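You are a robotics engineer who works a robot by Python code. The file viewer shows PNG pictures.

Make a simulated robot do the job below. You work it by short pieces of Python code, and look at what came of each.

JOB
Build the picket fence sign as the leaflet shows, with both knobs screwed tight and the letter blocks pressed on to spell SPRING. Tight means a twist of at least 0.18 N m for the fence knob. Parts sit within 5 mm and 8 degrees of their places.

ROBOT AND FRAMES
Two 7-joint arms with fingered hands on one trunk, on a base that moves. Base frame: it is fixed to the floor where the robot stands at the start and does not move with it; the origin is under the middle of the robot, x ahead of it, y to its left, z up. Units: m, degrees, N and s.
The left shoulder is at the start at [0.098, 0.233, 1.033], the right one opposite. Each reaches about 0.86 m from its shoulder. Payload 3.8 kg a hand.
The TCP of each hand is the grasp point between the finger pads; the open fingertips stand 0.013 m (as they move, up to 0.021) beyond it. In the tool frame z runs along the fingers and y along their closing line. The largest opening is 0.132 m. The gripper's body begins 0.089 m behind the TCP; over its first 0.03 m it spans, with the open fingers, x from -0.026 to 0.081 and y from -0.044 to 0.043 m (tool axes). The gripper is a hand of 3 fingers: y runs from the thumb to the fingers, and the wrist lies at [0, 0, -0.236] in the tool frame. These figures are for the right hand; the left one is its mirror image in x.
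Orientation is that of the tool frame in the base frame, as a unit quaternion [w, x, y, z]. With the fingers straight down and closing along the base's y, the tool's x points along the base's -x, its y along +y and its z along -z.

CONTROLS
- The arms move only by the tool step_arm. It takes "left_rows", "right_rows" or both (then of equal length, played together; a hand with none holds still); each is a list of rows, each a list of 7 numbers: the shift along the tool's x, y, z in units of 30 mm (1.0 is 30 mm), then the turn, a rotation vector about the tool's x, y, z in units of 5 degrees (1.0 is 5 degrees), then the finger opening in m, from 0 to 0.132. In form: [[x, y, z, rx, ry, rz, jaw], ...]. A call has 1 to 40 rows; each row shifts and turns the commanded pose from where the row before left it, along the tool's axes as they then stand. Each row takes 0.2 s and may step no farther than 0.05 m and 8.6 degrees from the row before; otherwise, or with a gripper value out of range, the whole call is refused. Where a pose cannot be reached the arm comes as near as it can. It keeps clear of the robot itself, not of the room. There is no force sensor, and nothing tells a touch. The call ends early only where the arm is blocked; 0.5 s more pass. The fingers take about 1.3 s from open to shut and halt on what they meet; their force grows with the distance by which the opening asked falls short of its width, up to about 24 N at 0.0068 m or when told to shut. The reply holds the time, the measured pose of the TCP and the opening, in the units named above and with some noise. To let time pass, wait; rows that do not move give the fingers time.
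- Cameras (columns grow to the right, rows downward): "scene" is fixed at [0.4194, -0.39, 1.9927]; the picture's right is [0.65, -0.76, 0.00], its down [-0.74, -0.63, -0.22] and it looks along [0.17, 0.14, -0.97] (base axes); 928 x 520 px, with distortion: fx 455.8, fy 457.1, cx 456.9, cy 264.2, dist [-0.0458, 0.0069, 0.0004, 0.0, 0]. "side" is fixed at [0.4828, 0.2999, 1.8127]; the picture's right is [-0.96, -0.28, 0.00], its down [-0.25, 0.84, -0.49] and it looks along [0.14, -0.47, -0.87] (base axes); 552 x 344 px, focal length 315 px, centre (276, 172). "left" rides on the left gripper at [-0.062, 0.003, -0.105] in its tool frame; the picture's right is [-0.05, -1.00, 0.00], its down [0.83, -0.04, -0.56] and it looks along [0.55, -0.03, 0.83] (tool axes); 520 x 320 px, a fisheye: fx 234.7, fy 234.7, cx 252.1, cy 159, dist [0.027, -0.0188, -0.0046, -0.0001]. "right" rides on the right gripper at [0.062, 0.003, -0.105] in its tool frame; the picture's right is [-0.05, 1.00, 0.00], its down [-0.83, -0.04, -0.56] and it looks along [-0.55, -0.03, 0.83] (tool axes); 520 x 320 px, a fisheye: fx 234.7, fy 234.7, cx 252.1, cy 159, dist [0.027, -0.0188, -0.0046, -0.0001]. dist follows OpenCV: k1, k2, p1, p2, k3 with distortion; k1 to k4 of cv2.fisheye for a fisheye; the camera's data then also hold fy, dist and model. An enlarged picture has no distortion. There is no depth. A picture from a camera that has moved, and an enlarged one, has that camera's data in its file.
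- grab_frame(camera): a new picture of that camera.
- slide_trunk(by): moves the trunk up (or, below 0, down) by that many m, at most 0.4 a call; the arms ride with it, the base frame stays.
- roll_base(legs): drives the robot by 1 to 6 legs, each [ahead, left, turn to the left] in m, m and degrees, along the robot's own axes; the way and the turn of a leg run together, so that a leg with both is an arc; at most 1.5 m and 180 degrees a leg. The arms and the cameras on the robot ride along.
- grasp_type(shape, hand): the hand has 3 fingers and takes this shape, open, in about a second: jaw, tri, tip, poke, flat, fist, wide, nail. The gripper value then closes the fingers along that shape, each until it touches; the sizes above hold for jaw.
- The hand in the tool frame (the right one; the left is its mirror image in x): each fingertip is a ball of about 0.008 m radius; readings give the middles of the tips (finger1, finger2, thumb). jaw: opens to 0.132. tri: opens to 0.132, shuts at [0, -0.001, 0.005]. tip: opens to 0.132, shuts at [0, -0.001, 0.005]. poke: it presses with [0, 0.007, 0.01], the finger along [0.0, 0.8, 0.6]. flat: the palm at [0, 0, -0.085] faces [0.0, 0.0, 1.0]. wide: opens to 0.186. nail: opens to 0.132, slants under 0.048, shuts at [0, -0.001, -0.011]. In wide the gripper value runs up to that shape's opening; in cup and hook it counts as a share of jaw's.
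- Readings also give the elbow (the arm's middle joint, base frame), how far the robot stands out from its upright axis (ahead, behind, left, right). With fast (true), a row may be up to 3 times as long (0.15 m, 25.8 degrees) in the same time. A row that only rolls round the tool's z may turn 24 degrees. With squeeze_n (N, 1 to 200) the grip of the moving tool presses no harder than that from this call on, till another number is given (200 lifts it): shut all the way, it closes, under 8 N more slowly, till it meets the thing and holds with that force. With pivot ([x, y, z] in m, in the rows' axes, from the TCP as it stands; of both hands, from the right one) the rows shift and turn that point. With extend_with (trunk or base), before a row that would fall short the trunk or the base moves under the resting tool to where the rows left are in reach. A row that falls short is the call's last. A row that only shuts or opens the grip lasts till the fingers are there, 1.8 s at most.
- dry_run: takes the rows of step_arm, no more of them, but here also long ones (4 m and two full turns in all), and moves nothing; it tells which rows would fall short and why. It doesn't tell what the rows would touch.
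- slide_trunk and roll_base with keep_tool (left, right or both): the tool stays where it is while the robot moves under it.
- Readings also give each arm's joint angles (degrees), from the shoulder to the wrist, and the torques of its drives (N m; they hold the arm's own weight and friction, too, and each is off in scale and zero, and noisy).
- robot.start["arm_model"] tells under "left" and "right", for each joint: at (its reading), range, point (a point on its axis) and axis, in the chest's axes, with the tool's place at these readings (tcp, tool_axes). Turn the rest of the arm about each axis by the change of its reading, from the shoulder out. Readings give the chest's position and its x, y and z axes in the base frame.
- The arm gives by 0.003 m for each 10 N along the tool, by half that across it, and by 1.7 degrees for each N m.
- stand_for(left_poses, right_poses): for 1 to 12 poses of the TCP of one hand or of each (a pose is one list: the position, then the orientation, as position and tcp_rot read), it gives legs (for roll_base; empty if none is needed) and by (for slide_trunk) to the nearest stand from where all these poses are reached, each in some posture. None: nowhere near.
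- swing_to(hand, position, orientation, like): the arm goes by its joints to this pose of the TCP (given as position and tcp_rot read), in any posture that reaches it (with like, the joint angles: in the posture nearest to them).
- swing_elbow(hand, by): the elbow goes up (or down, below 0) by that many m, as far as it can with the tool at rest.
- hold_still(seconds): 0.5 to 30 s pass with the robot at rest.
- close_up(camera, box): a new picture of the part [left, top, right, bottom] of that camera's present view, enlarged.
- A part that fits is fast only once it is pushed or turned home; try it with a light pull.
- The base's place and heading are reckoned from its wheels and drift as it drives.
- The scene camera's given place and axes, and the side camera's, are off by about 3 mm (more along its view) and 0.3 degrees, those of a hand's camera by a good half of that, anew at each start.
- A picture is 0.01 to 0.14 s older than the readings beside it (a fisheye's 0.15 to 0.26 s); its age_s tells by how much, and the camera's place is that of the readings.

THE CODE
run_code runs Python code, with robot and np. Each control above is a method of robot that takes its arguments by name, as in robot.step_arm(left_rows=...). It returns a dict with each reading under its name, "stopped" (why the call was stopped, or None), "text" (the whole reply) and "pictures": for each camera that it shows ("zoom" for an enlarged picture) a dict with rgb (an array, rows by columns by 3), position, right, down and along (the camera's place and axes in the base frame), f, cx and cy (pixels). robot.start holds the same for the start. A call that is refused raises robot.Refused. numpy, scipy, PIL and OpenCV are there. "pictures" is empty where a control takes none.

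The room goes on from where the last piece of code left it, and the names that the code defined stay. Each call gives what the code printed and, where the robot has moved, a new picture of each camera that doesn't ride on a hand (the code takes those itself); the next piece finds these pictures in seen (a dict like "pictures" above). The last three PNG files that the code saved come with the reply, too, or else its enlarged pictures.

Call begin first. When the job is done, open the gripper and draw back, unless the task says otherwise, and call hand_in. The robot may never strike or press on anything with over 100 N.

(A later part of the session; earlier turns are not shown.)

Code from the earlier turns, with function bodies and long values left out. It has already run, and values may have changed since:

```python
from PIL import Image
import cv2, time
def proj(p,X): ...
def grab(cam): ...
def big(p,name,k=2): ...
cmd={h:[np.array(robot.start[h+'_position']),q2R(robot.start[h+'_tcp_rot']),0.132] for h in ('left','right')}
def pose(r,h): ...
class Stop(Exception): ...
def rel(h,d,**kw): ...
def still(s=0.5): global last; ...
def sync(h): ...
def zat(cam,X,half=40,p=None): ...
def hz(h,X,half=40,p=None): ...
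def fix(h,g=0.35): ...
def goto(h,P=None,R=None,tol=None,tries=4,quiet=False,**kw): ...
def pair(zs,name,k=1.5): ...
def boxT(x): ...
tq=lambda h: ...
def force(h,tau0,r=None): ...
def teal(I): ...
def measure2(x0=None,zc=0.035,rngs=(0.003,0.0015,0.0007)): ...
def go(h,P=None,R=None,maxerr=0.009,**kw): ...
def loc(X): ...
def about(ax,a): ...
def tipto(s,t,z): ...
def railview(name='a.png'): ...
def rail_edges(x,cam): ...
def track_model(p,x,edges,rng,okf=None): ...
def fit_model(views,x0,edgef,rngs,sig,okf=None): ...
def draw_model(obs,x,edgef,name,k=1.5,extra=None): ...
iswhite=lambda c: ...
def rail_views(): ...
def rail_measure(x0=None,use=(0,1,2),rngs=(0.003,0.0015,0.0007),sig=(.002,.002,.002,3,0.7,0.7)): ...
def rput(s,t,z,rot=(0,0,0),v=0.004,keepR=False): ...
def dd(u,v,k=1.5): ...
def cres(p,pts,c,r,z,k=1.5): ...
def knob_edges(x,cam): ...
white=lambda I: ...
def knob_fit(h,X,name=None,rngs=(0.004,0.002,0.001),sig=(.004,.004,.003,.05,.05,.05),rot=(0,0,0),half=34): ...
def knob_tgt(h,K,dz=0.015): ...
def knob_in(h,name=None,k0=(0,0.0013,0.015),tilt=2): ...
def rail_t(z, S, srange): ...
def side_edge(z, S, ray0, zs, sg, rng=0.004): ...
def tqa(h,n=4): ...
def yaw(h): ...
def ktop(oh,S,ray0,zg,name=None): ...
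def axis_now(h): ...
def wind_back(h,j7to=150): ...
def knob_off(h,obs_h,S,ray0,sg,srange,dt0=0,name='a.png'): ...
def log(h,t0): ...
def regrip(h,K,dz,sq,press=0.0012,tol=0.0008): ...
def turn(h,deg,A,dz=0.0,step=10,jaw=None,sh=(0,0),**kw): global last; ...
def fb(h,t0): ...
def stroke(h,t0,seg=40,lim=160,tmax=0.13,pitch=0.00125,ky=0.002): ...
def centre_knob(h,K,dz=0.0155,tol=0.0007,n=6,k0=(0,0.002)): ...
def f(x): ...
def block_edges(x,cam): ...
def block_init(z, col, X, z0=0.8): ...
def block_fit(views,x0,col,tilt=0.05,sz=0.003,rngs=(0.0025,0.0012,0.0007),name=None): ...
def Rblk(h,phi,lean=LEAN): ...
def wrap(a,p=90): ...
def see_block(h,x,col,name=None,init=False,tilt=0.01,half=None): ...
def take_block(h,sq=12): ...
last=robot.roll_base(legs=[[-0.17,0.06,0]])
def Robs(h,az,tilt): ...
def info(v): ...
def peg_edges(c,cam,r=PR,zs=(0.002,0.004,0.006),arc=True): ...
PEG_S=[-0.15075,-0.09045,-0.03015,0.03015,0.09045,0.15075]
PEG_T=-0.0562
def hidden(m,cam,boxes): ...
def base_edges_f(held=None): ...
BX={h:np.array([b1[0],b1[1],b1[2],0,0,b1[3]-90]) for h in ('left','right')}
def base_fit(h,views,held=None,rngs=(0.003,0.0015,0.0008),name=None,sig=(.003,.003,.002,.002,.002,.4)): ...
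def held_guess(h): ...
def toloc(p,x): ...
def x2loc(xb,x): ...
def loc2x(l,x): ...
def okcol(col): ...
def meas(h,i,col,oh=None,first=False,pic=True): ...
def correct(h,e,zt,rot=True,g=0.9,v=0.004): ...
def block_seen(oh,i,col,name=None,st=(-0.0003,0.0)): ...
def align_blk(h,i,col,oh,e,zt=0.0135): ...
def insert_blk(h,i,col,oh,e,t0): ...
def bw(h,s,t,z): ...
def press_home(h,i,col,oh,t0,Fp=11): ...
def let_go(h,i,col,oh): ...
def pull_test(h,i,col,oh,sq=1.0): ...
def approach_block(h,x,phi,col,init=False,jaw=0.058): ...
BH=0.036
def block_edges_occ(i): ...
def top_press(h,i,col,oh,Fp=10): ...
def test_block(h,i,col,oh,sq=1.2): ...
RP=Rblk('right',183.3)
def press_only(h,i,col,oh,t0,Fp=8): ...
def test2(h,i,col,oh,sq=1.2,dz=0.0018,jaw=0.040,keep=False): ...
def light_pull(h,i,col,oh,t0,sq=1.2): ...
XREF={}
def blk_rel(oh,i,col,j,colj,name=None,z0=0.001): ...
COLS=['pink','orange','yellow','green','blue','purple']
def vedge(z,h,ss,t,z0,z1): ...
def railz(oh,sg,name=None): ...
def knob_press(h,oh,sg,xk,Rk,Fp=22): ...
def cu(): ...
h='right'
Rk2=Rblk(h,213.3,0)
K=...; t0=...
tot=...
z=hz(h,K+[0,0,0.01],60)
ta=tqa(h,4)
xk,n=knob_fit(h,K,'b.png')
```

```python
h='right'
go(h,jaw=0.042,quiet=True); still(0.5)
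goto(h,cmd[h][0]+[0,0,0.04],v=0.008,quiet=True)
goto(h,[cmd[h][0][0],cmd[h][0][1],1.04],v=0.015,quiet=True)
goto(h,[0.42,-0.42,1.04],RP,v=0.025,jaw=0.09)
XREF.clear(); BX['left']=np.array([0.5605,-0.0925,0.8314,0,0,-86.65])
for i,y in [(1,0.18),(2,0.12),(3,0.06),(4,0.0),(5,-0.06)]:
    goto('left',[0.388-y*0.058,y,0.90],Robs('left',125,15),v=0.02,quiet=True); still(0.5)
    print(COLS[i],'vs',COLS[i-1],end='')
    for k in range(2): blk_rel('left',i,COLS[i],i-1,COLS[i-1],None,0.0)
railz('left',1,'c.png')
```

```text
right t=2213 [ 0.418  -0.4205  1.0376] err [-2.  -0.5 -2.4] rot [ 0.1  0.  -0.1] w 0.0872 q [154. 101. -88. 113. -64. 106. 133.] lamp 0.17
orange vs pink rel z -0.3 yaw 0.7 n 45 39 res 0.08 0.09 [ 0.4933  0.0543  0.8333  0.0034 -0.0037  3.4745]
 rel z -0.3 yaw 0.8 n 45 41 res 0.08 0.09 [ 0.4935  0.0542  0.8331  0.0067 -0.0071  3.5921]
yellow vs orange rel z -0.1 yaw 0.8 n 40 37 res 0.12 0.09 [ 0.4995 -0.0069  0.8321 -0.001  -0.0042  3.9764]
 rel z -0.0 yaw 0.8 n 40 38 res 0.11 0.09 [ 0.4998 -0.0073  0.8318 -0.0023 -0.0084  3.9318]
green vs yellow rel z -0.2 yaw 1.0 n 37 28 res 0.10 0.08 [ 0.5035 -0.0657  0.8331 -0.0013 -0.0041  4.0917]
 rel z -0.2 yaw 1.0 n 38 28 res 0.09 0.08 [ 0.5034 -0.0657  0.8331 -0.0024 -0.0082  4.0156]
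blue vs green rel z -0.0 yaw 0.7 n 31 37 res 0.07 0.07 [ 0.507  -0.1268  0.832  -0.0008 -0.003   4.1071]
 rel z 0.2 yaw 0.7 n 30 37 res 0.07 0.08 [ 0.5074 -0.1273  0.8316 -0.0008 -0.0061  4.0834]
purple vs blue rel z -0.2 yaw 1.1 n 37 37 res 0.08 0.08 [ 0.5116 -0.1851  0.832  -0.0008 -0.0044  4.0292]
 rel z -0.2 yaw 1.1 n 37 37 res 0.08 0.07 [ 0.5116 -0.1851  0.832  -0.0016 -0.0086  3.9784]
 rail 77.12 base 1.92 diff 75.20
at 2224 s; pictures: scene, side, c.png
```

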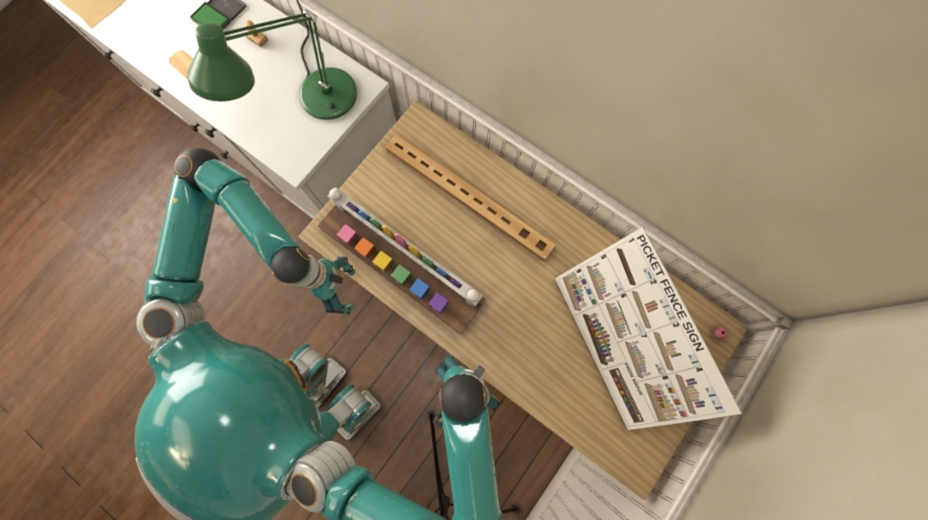

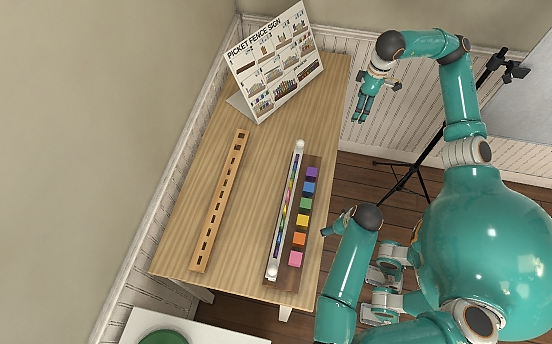

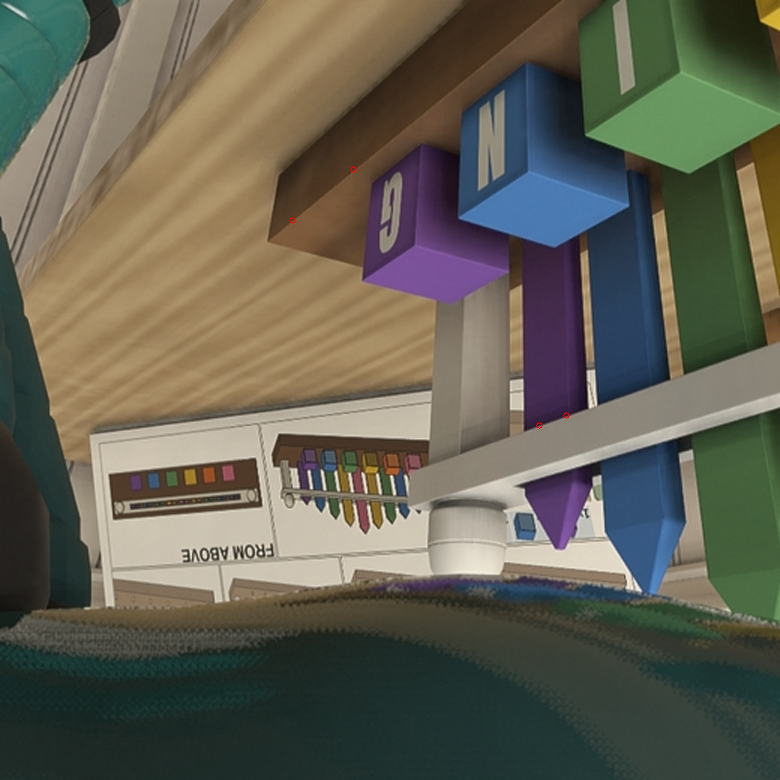

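```python
def test3(h,i,j,oh,sq=1.2,dz=0.002,jaw=0.040):
    col=COLS[i]; Rp=Rblk(h,183.3); goto(h,bw(h,PEG_S[i],PEG_T,BH+0.024),Rp,jaw=0.047,v=0.008); go(h,jaw=jaw,quiet=True); still(0.5)
    x=np.r_[bw(h,PEG_S[i],PEG_T,0.0005),0,0,3.3]; ztop=0.868
    for it in range(6):
        x=see_block(h,x,col); P,R=pose(last,h); e=np.r_[x[:2],ztop+0.018]-P
        if np.linalg.norm(e[:2])<0.0013 and abs(e[2])<0.004: break
        go(h,cmd[h][0]+e*[.6,.6,.8],quiet=True); still(0.5)
    t0=tqa(h,2); go(h,cmd[h][0]+e*[.5,.5,1]+[0,0,-0.018+dz+0.0012],v=0.004,quiet=True); still(0.5)
    for it in range(5):
        x=see_block(h,x,col); P,R=pose(last,h); e=np.r_[x[:2],ztop+dz]-P; F=force(h,t0); print('  off',(e*1e3).round(1),F.round(1),last[h+'_gripper_width'])
        if F[2]<-1.5: rel(h,[0,0,0.0012],quiet=True); still(0.5); continue
        if abs(e[2])<0.001: break
        go(h,cmd[h][0]+e*0.6,quiet=True); still(0.5)
    XREF.clear(); l0=blk_rel(oh,i,col,j,COLS[j],None,0.0); t1=tqa(h,3); go(h,jaw=0.0,squeeze_n=sq,quiet=True); still(1.0); ok=True; Fs=[]
    print('shut',pose(last,h)[0],last[h+'_gripper_width'],force(h,t1).round(1))
    for it in range(2):
        rel(h,[0,0,0.0016],quiet=True); ta=tqa(h,3); F=force(h,t1+tq(h)-ta); Fs.append(F[2]); print(F.round(1),pose(last,h)[0],last[h+'_gripper_width'],end=''); l=blk_rel(oh,i,col,j,COLS[j],'a.png',0.0005)
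        if l-l0>0.0009: ok=False; break
    print(col,'FAST' if ok else 'LOOSE','pull',np.round(Fs,1))
    if ok:
        go(h,jaw=0.0405,quiet=True); still(0.5); rel(h,[0,0,0.010],v=0.004,quiet=True); go(h,jaw=0.047,quiet=True); still(0.5); fix(h,0.7)
        goto(h,cmd[h][0]+[-0.003,0,0.02],v=0.008,quiet=True); blk_rel(oh,i,col,j,COLS[j],'b.png',0.0)
    return ok
goto('left',[0.381,0.12,0.90],v=0.025)
h='right'
goto(h,bw(h,0.2,PEG_T-0.025,0.13),RP,v=0.025,jaw=0.047)
goto(h,bw(h,PEG_S[2],PEG_T-0.008,0.10),RP,v=0.02)
ok=test3('right',2,1,'left')
```

```text
left t=2226 [0.3795 0.1199 0.8978] err [-1.5 -0.1 -2.2] rot [ 0.1  0.2 -0. ] w 0.0698 q [119. 101. -67. 141. -71.  75. 104.] lamp 0.177
right t=2229 [ 0.4921 -0.2956  0.9629] err [1.  0.6 1.5] rot [ 0.1 -0.1 -0.2] w 0.0464 q [146.  79. -92. 110. -69.  89. 146.] lamp 0.177
right t=2232 [ 0.4926 -0.0635  0.9305] err [-2.   2.  -0.9] rot [ 0.1 -0.1 -0.1] w 0.0464 q [147.  42. -91.  93. -68.  82. 166.] lamp 0.178
right t=2234 [ 0.503  -0.0656  0.8923] err [ 0.4 -0.6  0.9] rot [ 0.1 -0.1 -0.1] w 0.0464 q [143.  41. -93.  94. -72.  79. 166.] lamp 0.178
 block [ 0.5004 -0.0647  0.83    0.     -0.0038  3.5341] res 0.053 n 35
 block [ 0.5014 -0.0649  0.8299  0.0003 -0.0073  3.4252] res 0.029 n 35
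 block [ 0.4998 -0.0652  0.8313  0.0001 -0.0102  3.4771] res 0.069 n 35
  off [-1.2 -0.2 -1.1] [-0.2  0.3 -1.2] 0.04
 block [ 0.5017 -0.064   0.8306 -0.0004 -0.0128  3.4021] res 0.076 n 35
  off [ 0.   1.7 -1.7] [ 0.   0.9 -0.2] 0.0404
 block [ 0.5003 -0.0639  0.8302 -0.0006 -0.0156  3.413 ] res 0.079 n 35
  off [-0.6  0.5 -1. ] [ 1.1  1.2 -1.8] 0.0403
 block [ 0.5023 -0.0656  0.8317 -0.001  -0.0185  3.5125] res 0.083 n 35
  off [ 1.8 -1.6 -1.5] [-0.8  1.2 -0.7] 0.0395
 block [ 0.5006 -0.0641  0.8306 -0.0009 -0.0214  3.441 ] res 0.060 n 35
  off [-0.2  0.6 -1.1] [ 1.2  1.2 -2.9] 0.04
 rel z -0.1 yaw 0.8 n 37 24 res 0.07 0.11 [ 0.4999 -0.0073  0.8324  0.0021 -0.0015  3.8735]
shut [ 0.5026 -0.0631  0.8707] 0.0337 [-0.4 -1.7  0.4]
[-0.3 -2.   2. ] [ 0.5026 -0.0641  0.872 ] 0.0335 rel z -0.1 yaw 0.8 n 38 23 res 0.08 0.08 [ 0.4996 -0.0069  0.8325  0.0031 -0.0037  4.0732]
[-0.4 -2.1  1. ] [ 0.5029 -0.0648  0.8745] 0.0336 rel z -0.1 yaw 0.9 n 38 23 res 0.09 0.10 [ 0.4998 -0.0071  0.8324  0.0033 -0.0059  3.9829]
yellow FAST pull [2. 1.]
 rel z 0.2 yaw 0.5 n 40 37 res 0.09 0.07 [ 0.4999 -0.0072  0.8323  0.0025 -0.0089  3.9368]
at 2256 s; pictures: scene, side, a.png, b.png
```

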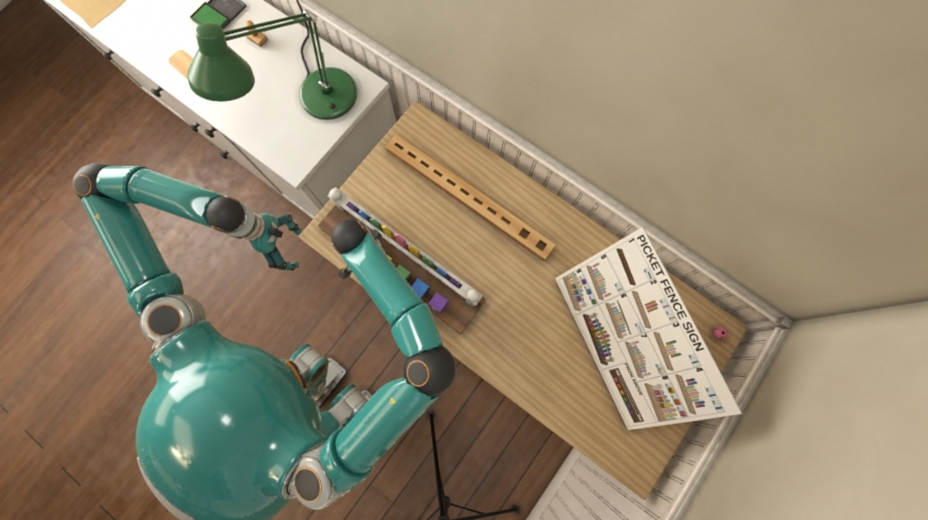

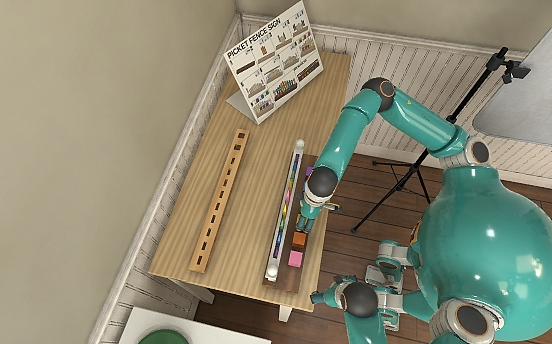

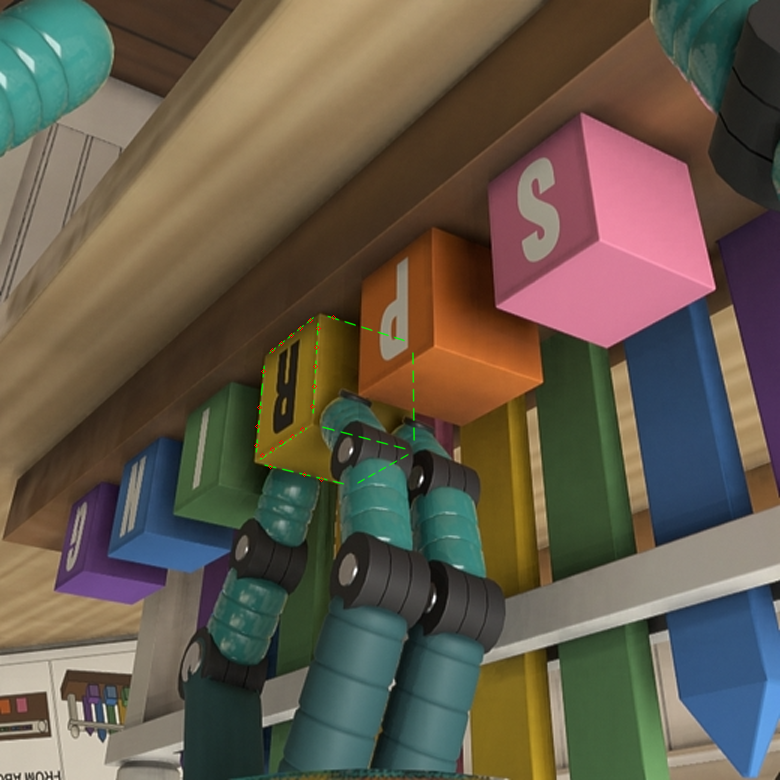

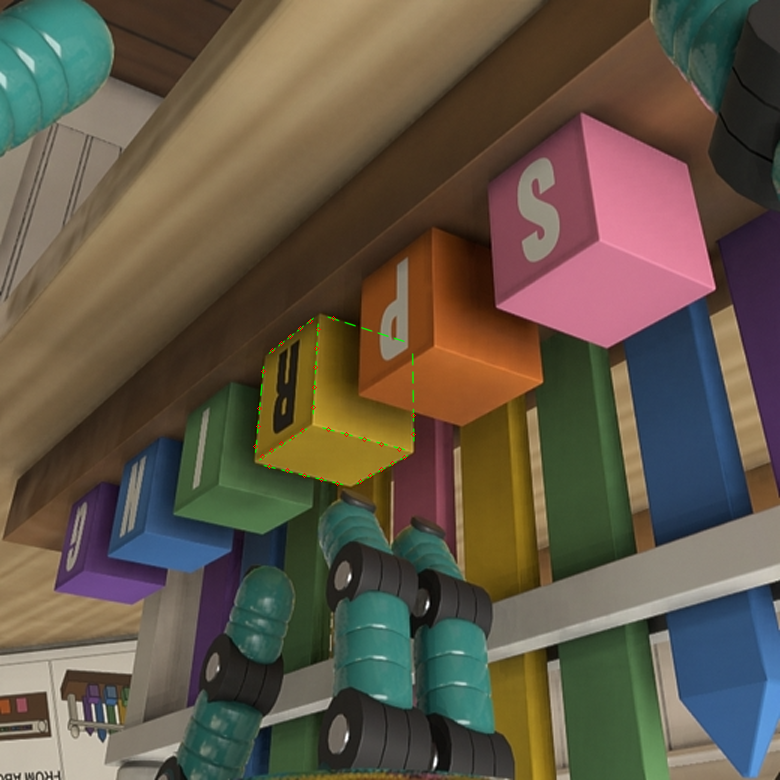

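```python
goto('left',[0.378,0.18,0.90],v=0.025)
h='right'
goto(h,bw(h,PEG_S[1],PEG_T-0.004,0.075),RP,v=0.015)
ok1=test3('right',1,0,'left',dz=0.003)
if ok1:
    goto(h,bw(h,PEG_S[0],PEG_T-0.004,0.075),RP,v=0.015)
    ok0=test3('right',0,1,'left',dz=0.0025)
```

```text
left t=2258 [0.3769 0.1784 0.8999] err [-1.1 -1.6 -0.1] rot [ 0.   0.1 -0. ] w 0.0698 q [116. 113. -68. 138. -67.  75.  88.] lamp 0.16
right t=2260 [ 0.4928 -0.0057  0.9076] err [-2.3 -0.7  1.2] rot [-0.2  0.   0. ] w 0.0462 q [145.  31. -92.  84. -69.  81. 167.] lamp 0.16
right t=2261 [ 0.4991 -0.0039  0.8913] err [-0.   0.9 -0.1] rot [-0.2  0.   0. ] w 0.0462 q [144.  31. -92.  84. -71.  80. 167.] lamp 0.16
 block [ 0.4983 -0.0035  0.8308  0.0004 -0.0039  3.4395] res 0.035 n 35
 block [ 0.4972 -0.0045  0.8311  0.0011 -0.0075  3.4554] res 0.046 n 35
 block [ 0.4965 -0.0049  0.8307  0.0009 -0.0109  3.5357] res 0.045 n 35
 block [ 0.4974 -0.0044  0.8313  0.0007 -0.0143  3.4016] res 0.057 n 35
  off [-2.  -0.8 -2.4] [-0.1 -0.2  0.1] 0.0399
 block [ 0.4983 -0.0038  0.8308  0.0006 -0.0172  3.5242] res 0.069 n 35
  off [ 0.9  0.7 -0.1] [ 0.   0.  -0.1] 0.0399
 rel z -0.2 yaw 0.7 n 43 28 res 0.07 0.08 [ 0.4952  0.0548  0.8326  0.0035 -0.0019  3.5926]
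shut [ 0.4974 -0.0046  0.8711] 0.0324 [ 0.4  0.4 -0.3]
[0.2 0.3 0.8] [ 0.4983 -0.0045  0.8736] 0.0324 rel z -0.1 yaw 0.6 n 43 28 res 0.07 0.09 [ 0.4951  0.0548  0.8327  0.007  -0.0045  3.6686]
[-0.1  1.4  0. ] [ 0.4958 -0.0039  0.8749] 0.0334 rel z -0.2 yaw 0.7 n 43 26 res 0.07 0.10 [ 0.4951  0.0548  0.8327  0.0104 -0.0069  3.6396]
orange FAST pull [0.8 0. ]
 rel z -0.1 yaw 0.7 n 44 38 res 0.07 0.07 [ 0.4951  0.0548  0.8327  0.0139 -0.0099  3.6649]
right t=2283 [0.4923 0.0555 0.9047] err [ 0.7  0.3 -1.7] rot [ 0.1 -0.3  0. ] w 0.0467 q [145.  21. -91.  72. -69.  82. 166.] lamp 0.16
right t=2284 [0.4964 0.0539 0.8897] err [ 0.8 -1.5 -1.7] rot [ 0.1 -0.3  0. ] w 0.0467 q [144.  20. -92.  72. -70.  81. 166.] lamp 0.16
 block [ 0.4932  0.0552  0.8309 -0.     -0.0035  3.4984] res 0.045 n 35
 block [ 0.4924  0.0543  0.8315  0.0003 -0.0069  3.3173] res 0.024 n 35
 block [ 0.493   0.0553  0.8313  0.0008 -0.0102  3.3219] res 0.027 n 35
 block [ 0.4934  0.0547  0.8314  0.001  -0.0135  3.3834] res 0.028 n 35
 block [ 0.4931  0.0562  0.8297  0.0013 -0.017   3.4251] res 0.043 n 35
 block [ 0.4936  0.0545  0.8308  0.0017 -0.0198  3.1073] res 0.078 n 35
  off [ 0.7 -1.6 -0.7] [-0.  -0.   0.3] 0.0396
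 rel z 0.1 yaw 0.2 n 29 35 res 0.08 0.09 [ 0.499  -0.006   0.8321  0.0003 -0.0022  4.0141]
shut [0.493  0.0559 0.8713] 0.0325 [0.2 0.6 0.5]
[0.2 0.6 1.5] [0.4936 0.0558 0.8707] 0.0324 rel z -0.0 yaw 0.2 n 29 33 res 0.09 0.09 [ 0.499  -0.0059  0.8322  0.0016 -0.0041  4.0107]
[0.  0.6 0.9] [0.4937 0.057  0.8735] 0.0321 rel z -0.3 yaw 0.2 n 29 32 res 0.08 0.13 [ 0.4993 -0.0065  0.832   0.0025 -0.0064  3.8641]
pink FAST pull [1.5 0.9]
 rel z -0.0 yaw 0.2 n 39 44 res 0.07 0.11 [ 0.4992 -0.0061  0.8322  0.0034 -0.009   3.9214]
at 2305 s; pictures: scene, side, a.png, b.png
```

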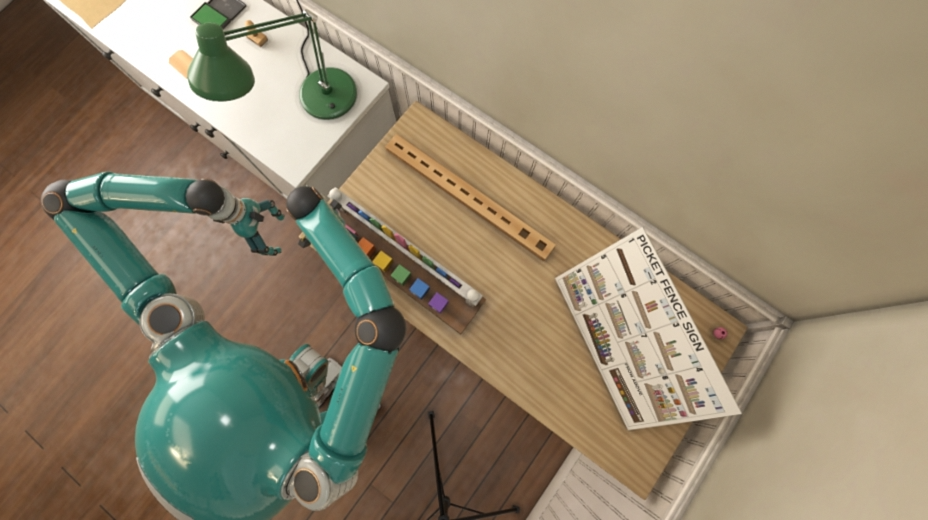

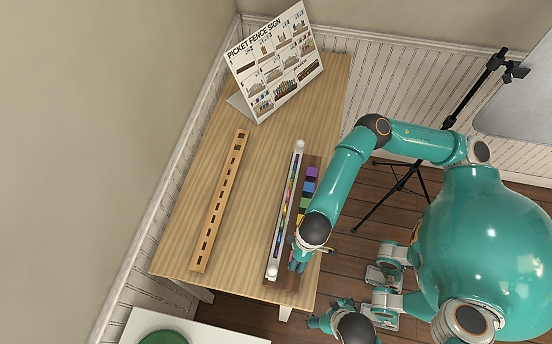

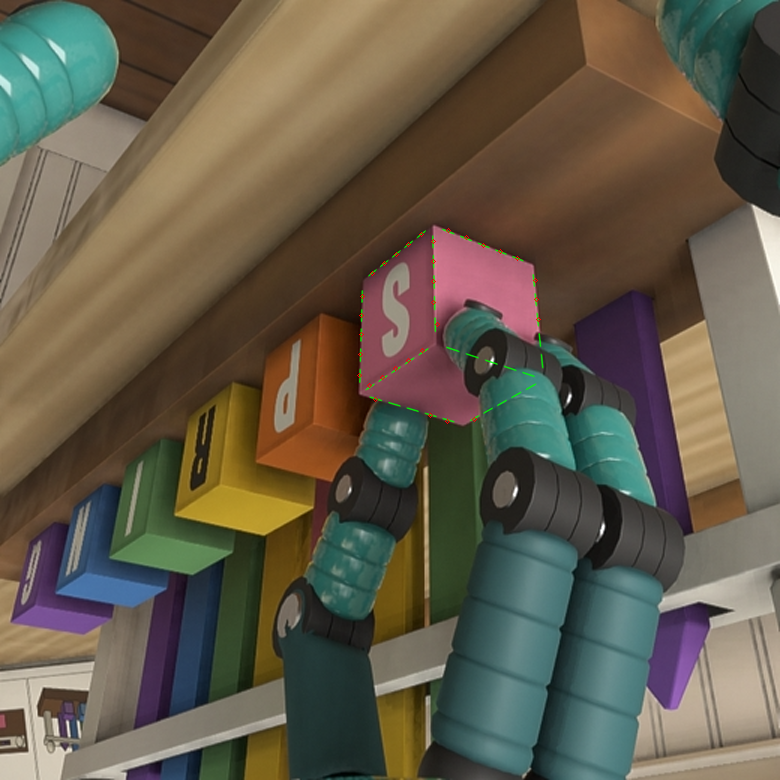

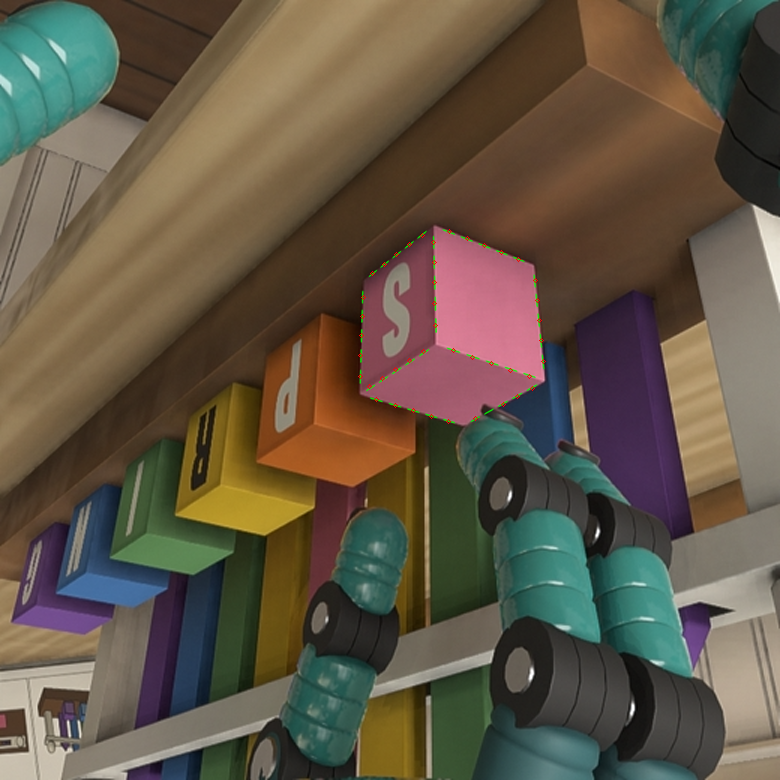

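```python
h='right'
goto(h,cmd[h][0]+[-0.02,0,0.06],v=0.015,quiet=True)
goto('left',[0.33,0.22,0.95],v=0.025,jaw=0.10)
goto(h,[0.42,-0.10,0.98],v=0.025,jaw=0.11)
try:
    goto(h,[0.385,-0.105,0.97],Robs('right',186,22),v=0.015,w=4)
except Stop as ex: print(ex)
p=grab('right'); im=cv2.resize(p['rgb'],None,fx=2.5,fy=2.5,interpolation=cv2.INTER_CUBIC)[::-1,::-1]; Image.fromarray(np.ascontiguousarray(im)).save('a.png')
```

```text
left t=2308 [0.3309 0.22   0.9504] err [0.9 0.  0.4] rot [-0.1 -0.1  0.1] w 0.0986 q [122. 127. -64. 138. -55.  83.  79.] lamp 0.186
right t=2310 [ 0.4175 -0.1012  0.9798] err [-2.5 -1.2 -0.2] rot [ 0. -0.  0.] w 0.1107 q [156.  52. -91. 109. -60.  83. 173.] lamp 0.186
clock: 2311.3
left_position: [0.3298, 0.22, 0.9505]
left_tcp_rot: [0.061, 0.88, -0.457, 0.116]
left_gripper_width: 0.0986
left_shape: jaw
left_fingertips: [[-0.0122, 0.0573, 0.0048], [0.012, 0.0587, 0.0048], [0.0005, -0.0597, 0.0043]]
left_joint angles: [121.5, 126.9, -64.4, 138.6, -55.2, 83.2, 78.6]
left_joint torques: [2.87, 0.38, 3.79, -3.42, -0.05, -0.19, -0.09]
left_elbow: [0.0643, 0.4548, 1.1216]
right_position: [0.4055, -0.1026, 0.9757]
right_tcp_rot: [0.104, -0.041, 0.994, 0.005]
right_gripper_width: 0.1107
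right_shape: jaw
right_fingertips: [[0.0123, 0.0633, 0.0056], [-0.0121, 0.0628,
right t=2311.3 [ 0.4055 -0.1026  0.9757] err mm [20.5  2.4  5.7] deg [-0.86 10.01 -1.26] w 0.1107 q [168.9, 51.9, -104.6, 116.3, -58.8, 70.4, 172.7] el [ 0.3  -0.39  1.28] 
fell short
at 2311 s; pictures: scene, side, a.png
```

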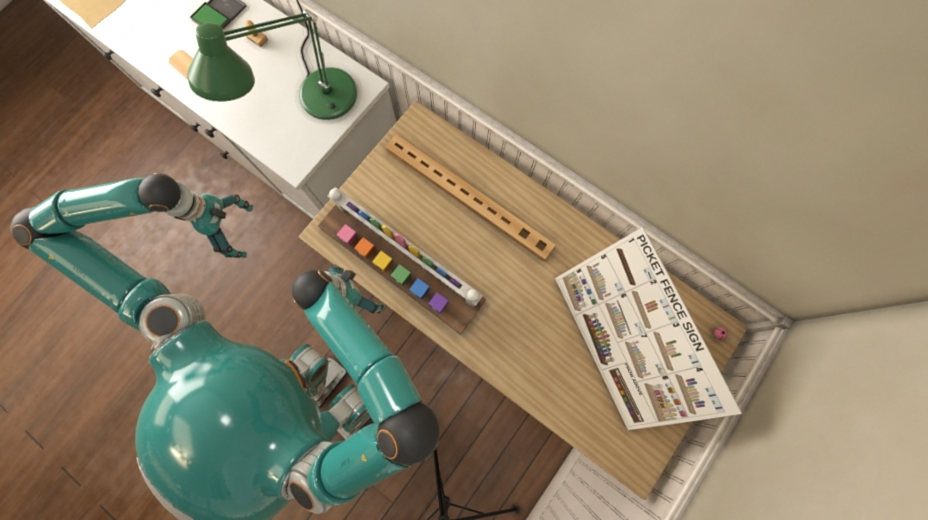

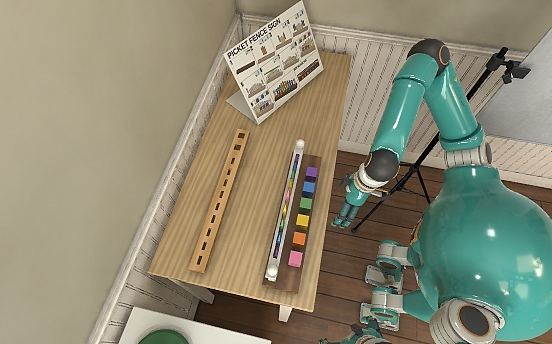

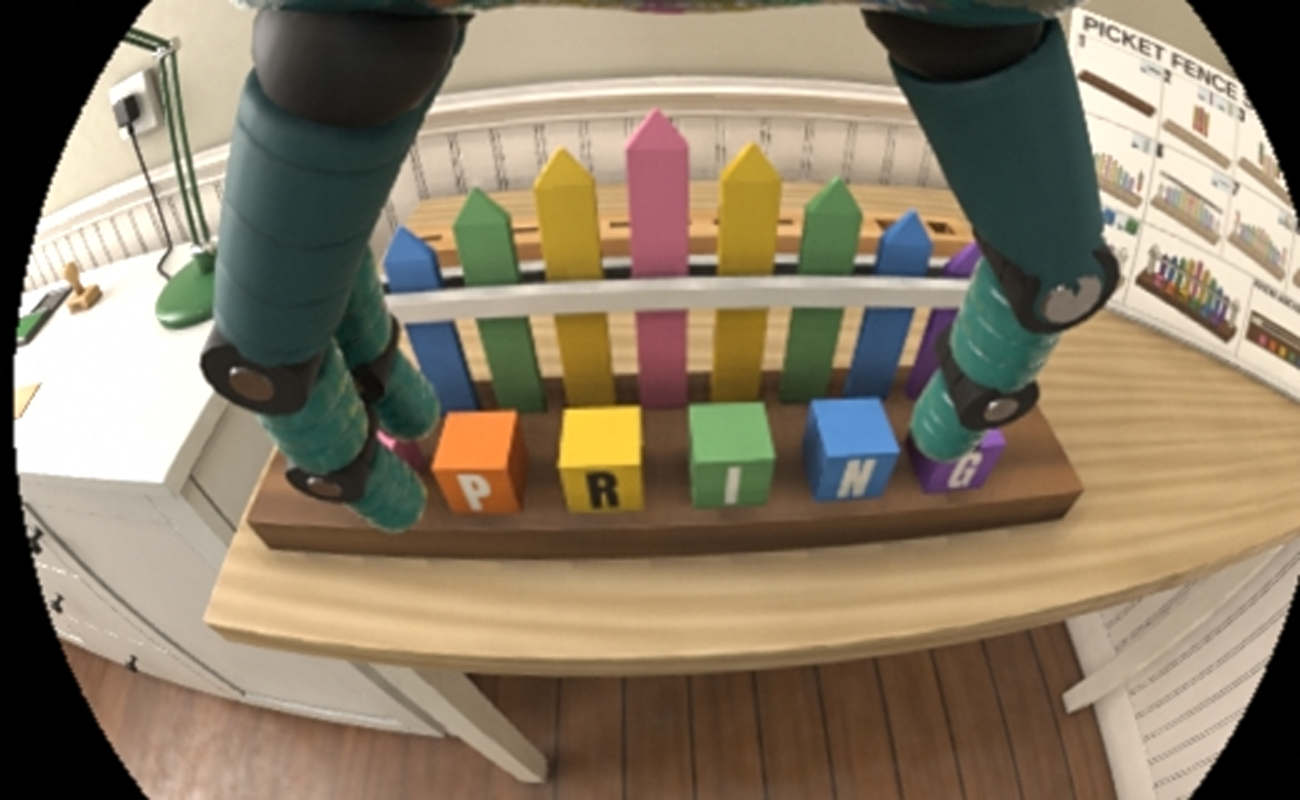

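```python
sync('right')
z=hz('right',bw('right',0,0,0.08),125)
ss=np.arange(-0.24,0.24,0.0004); zz=np.arange(0.18,-0.01,-0.0004)
o,R=boxT(BX['right'])
Sg,Zg=np.meshgrid(ss,zz); X=o+np.stack([Sg,np.zeros_like(Sg),Zg],-1).reshape(-1,3)@R.T
uv=proj(z,X).reshape(*Sg.shape,2).astype(np.float32)
im=cv2.remap(z['rgb'],uv[...,0],uv[...,1],cv2.INTER_CUBIC)
for zt in (0.1036,0.1186,0.1336,0.1486,0.1636):
    r_=int((0.18-zt)/0.0004); im[r_,::4]=(255,0,0)
Image.fromarray(im).save('a.png')
zs=[zat('side',bw('right',sg*0.2141,0,0.08),22) for sg in (-1,1)]
pair(zs,'b.png',1.6)
r=robot.close_up(camera='scene',box=[300,170,500,345]); big(r['pictures']['zoom'],'c.png',1.5)
```

```text
at 2311 s; pictures: a.png, b.png, c.png
```

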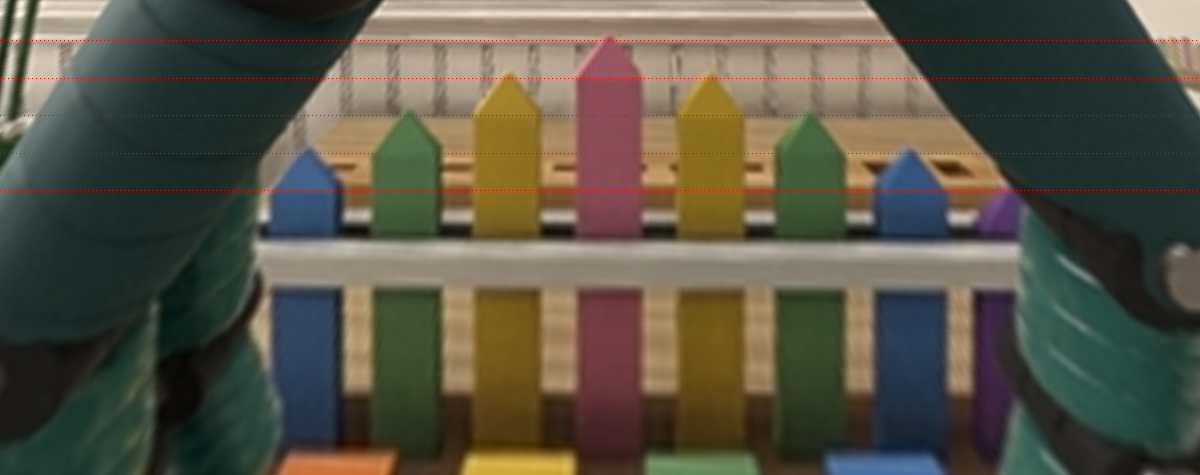

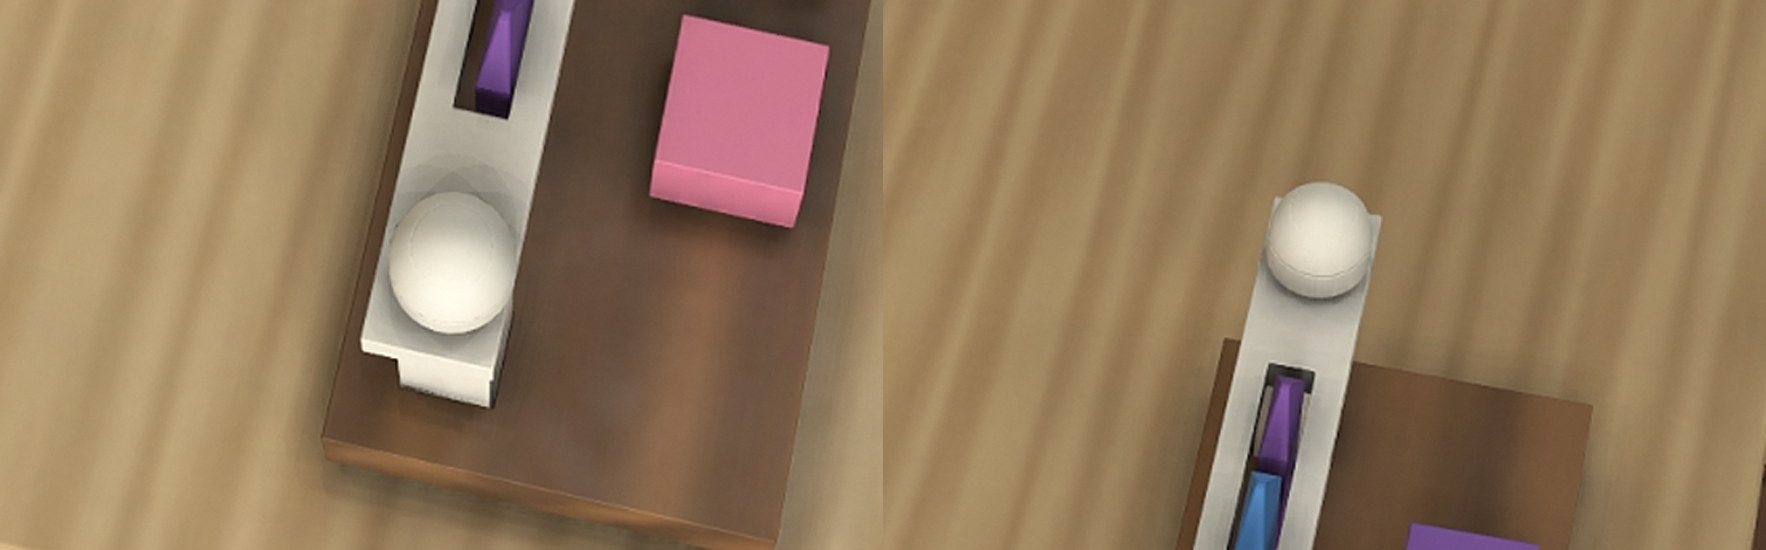

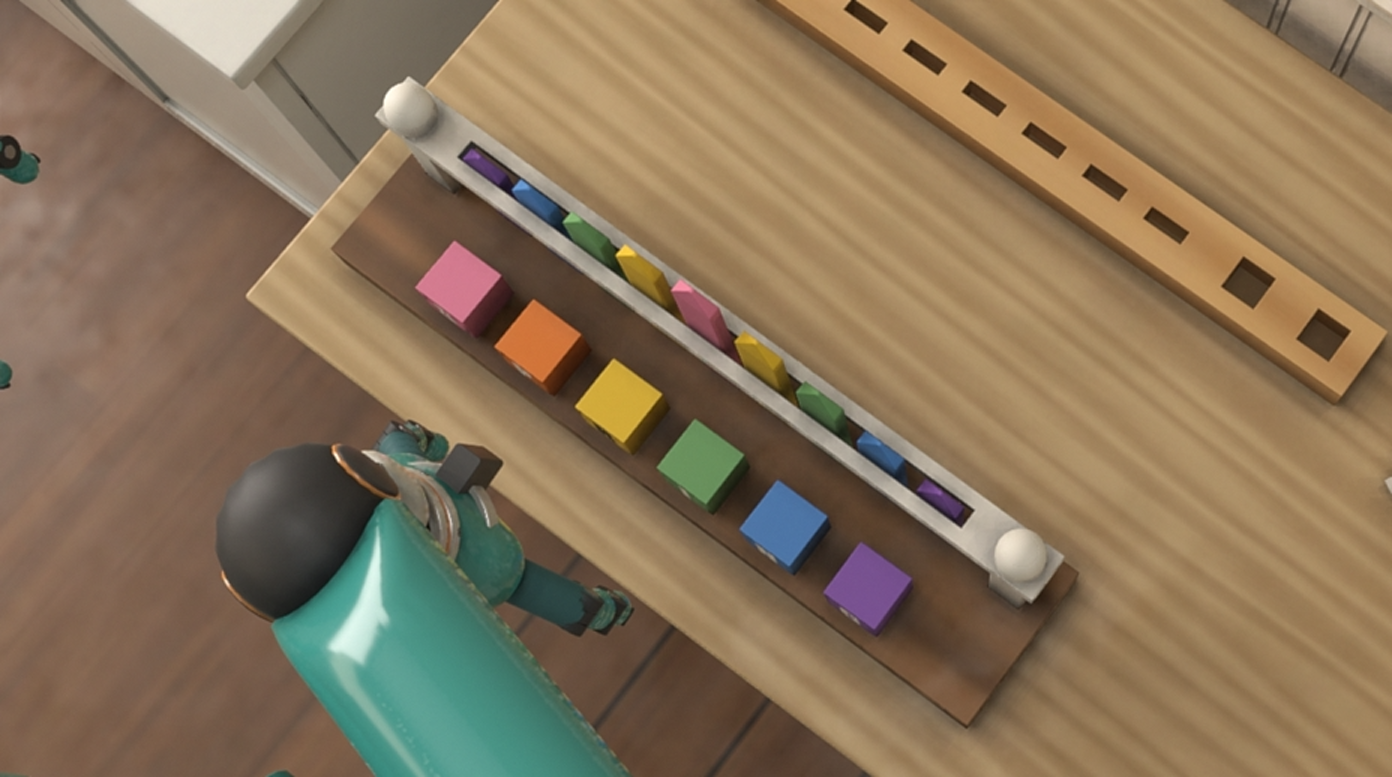

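```python
goto('right',[0.42,-0.20,0.98],Rblk('right',190,6),v=0.02)
goto('right',[0.40,-0.38,1.0],Rblk('right',200,3),v=0.025)
goto('left',[0.40,0.12,0.95],Robs('left',165,15),v=0.02,w=5,jaw=0.11)
p=grab('left'); im=cv2.resize(p['rgb'],None,fx=2.5,fy=2.5,interpolation=cv2.INTER_CUBIC)[::-1,::-1]; Image.fromarray(np.ascontiguousarray(im)).save('b.png')
z=hz('left',bw('left',-0.15,0,0.07),75)
ss=np.arange(-0.26,0.02,0.00025); zz=np.arange(0.16,-0.01,-0.00025)
o,R=boxT(BX['left'])
Sg,Zg=np.meshgrid(ss,zz); X=o+np.stack([Sg,np.zeros_like(Sg),Zg],-1).reshape(-1,3)@R.T
uv=proj(z,X).reshape(*Sg.shape,2).astype(np.float32)
im=cv2.remap(z['rgb'],uv[...,0],uv[...,1],cv2.INTER_CUBIC)
for zt in (0.1036,0.1186,0.1336,0.1486):
    r_=int((0.16-zt)/0.00025); im[r_,::4]=(255,0,0)
Image.fromarray(im).save('a.png')
z=hz('left',bw('left',-0.2141,0,0.09),22); Image.fromarray(np.ascontiguousarray(cv2.resize(z['rgb'],None,fx=1.4,fy=1.4)[::-1,::-1])).save('c.png')
```

```text
right t=2313 [ 0.4204 -0.2006  0.9813] err [ 0.4 -0.6  1.3] rot [0.2 0.  0.1] w 0.1107 q [154.  70. -91. 119. -62.  85. 158.] lamp 0.187
right t=2316 [ 0.4018 -0.3782  0.9989] err [ 1.8  1.8 -1.1] rot [ 0.2 -0.1  0.1] w 0.1107 q [150.  99. -87. 120. -61. 101. 124.] lamp 0.187
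left t=2318 [0.4001 0.1212 0.9514] err [0.1 1.2 1.4] rot [-0.3 -0.3  0.1] w 0.1094 q [123.  93. -59. 137. -72.  90. 151.] lamp 0.173
at 2318 s; pictures: scene, side, b.png, a.png, c.png
```

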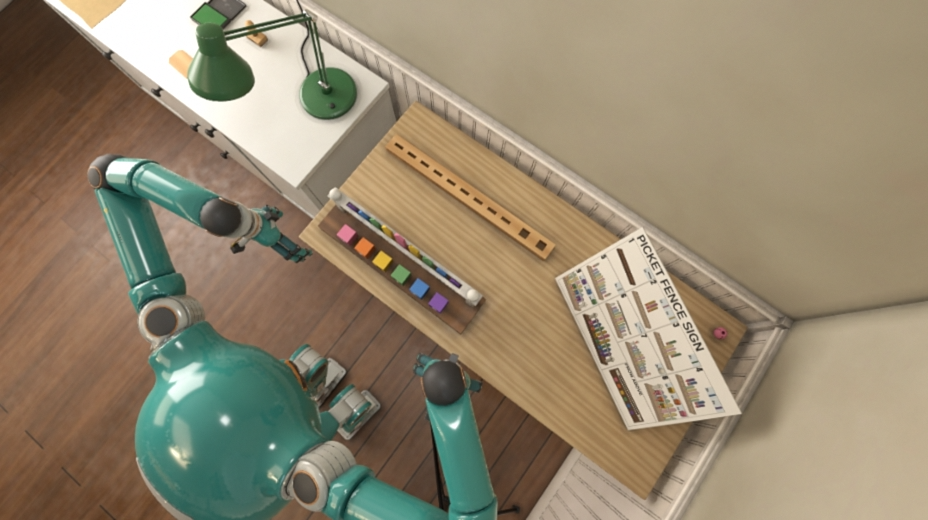

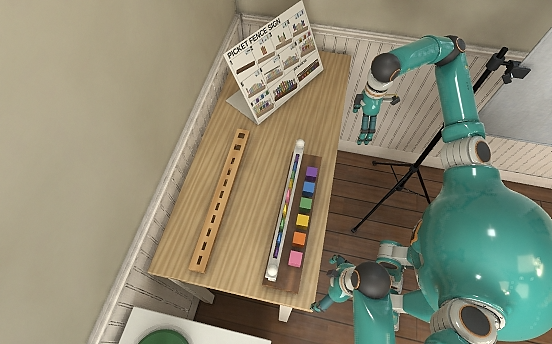

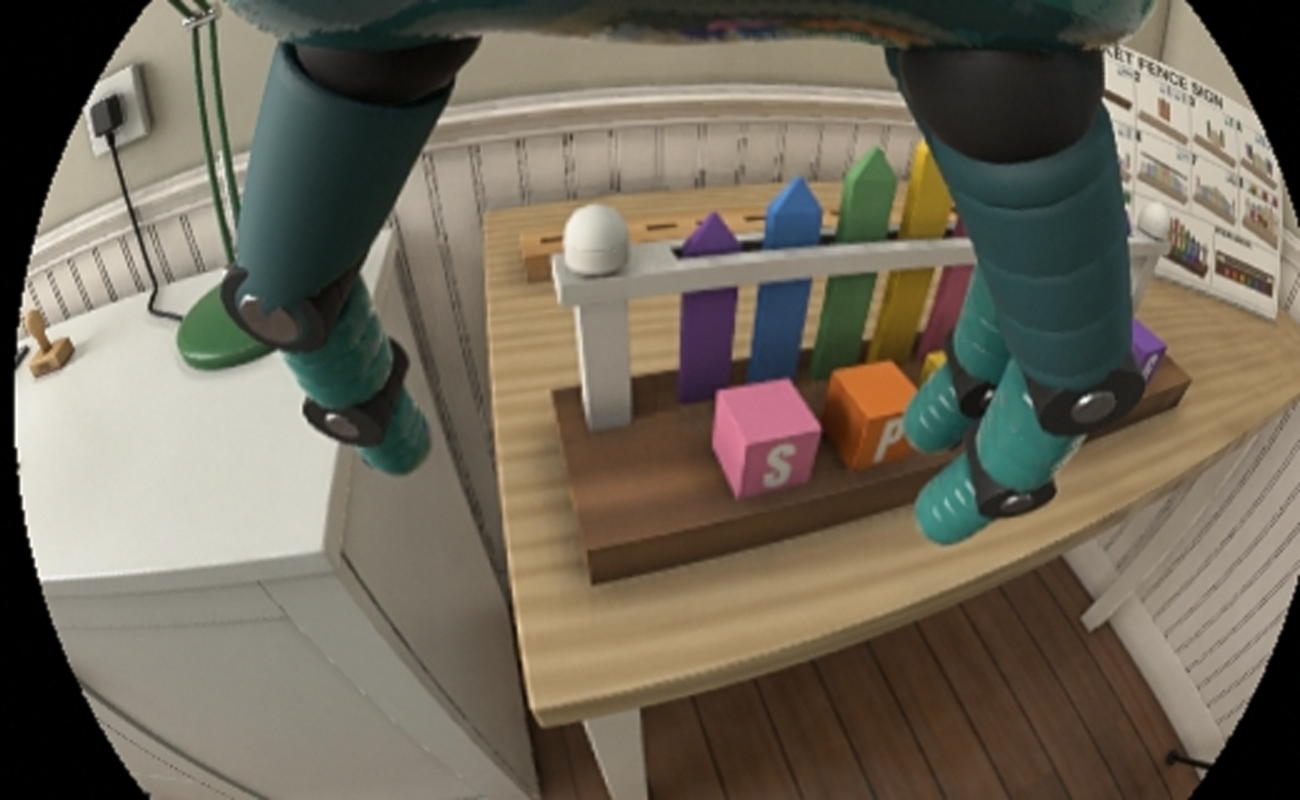

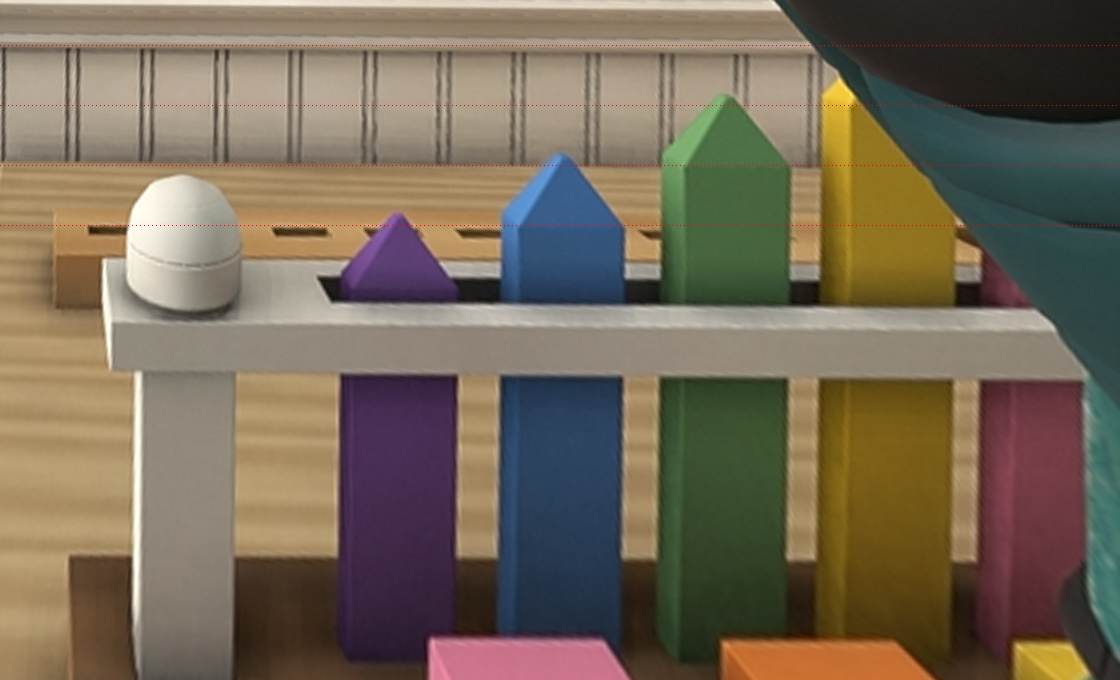

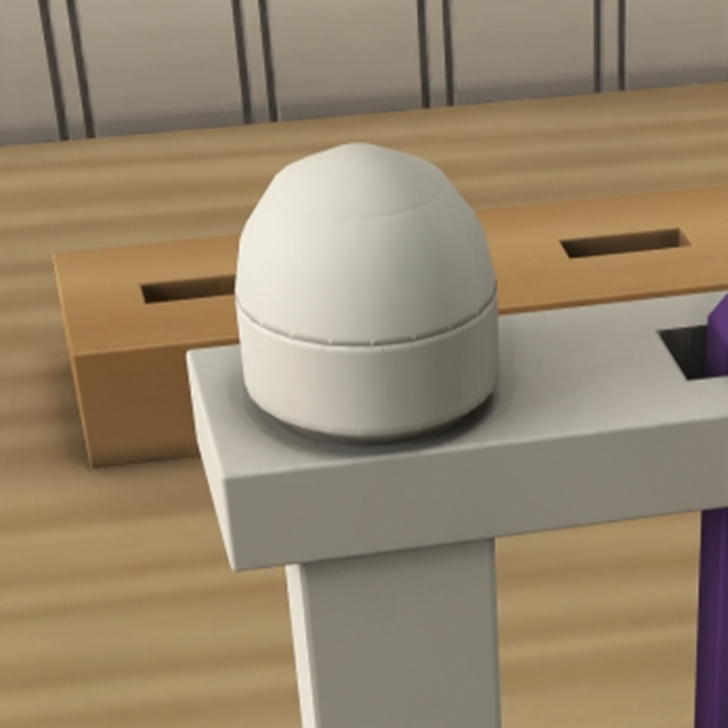

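```python
goto('left',[0.33,0.21,0.98],Robs('left',135,5),v=0.02,w=5,jaw=0.12)
goto('right',[0.35,-0.38,1.0],Rblk('right',215,0),v=0.02,jaw=0.12)
still(4)
r=robot.close_up(camera='scene',box=[290,130,580,380]); big(r['pictures']['zoom'],'a.png',1.4)
```

```text
left t=2320 [0.3288 0.2097 0.98  ] err [-1.2 -0.3  0. ] rot [-0.1 -0.1 -0.2] w 0.1204 q [121. 113. -54. 134. -54.  98. 102.] lamp 0.203
right t=2322 [ 0.3518 -0.3806  1.0017] err [ 1.8 -0.6  1.7] rot [ 0.  -0.5  0. ] w 0.1204 q [150. 103. -83. 127. -56. 104. 114.] lamp 0.203
at 2326 s; pictures: scene, side, a.png
```

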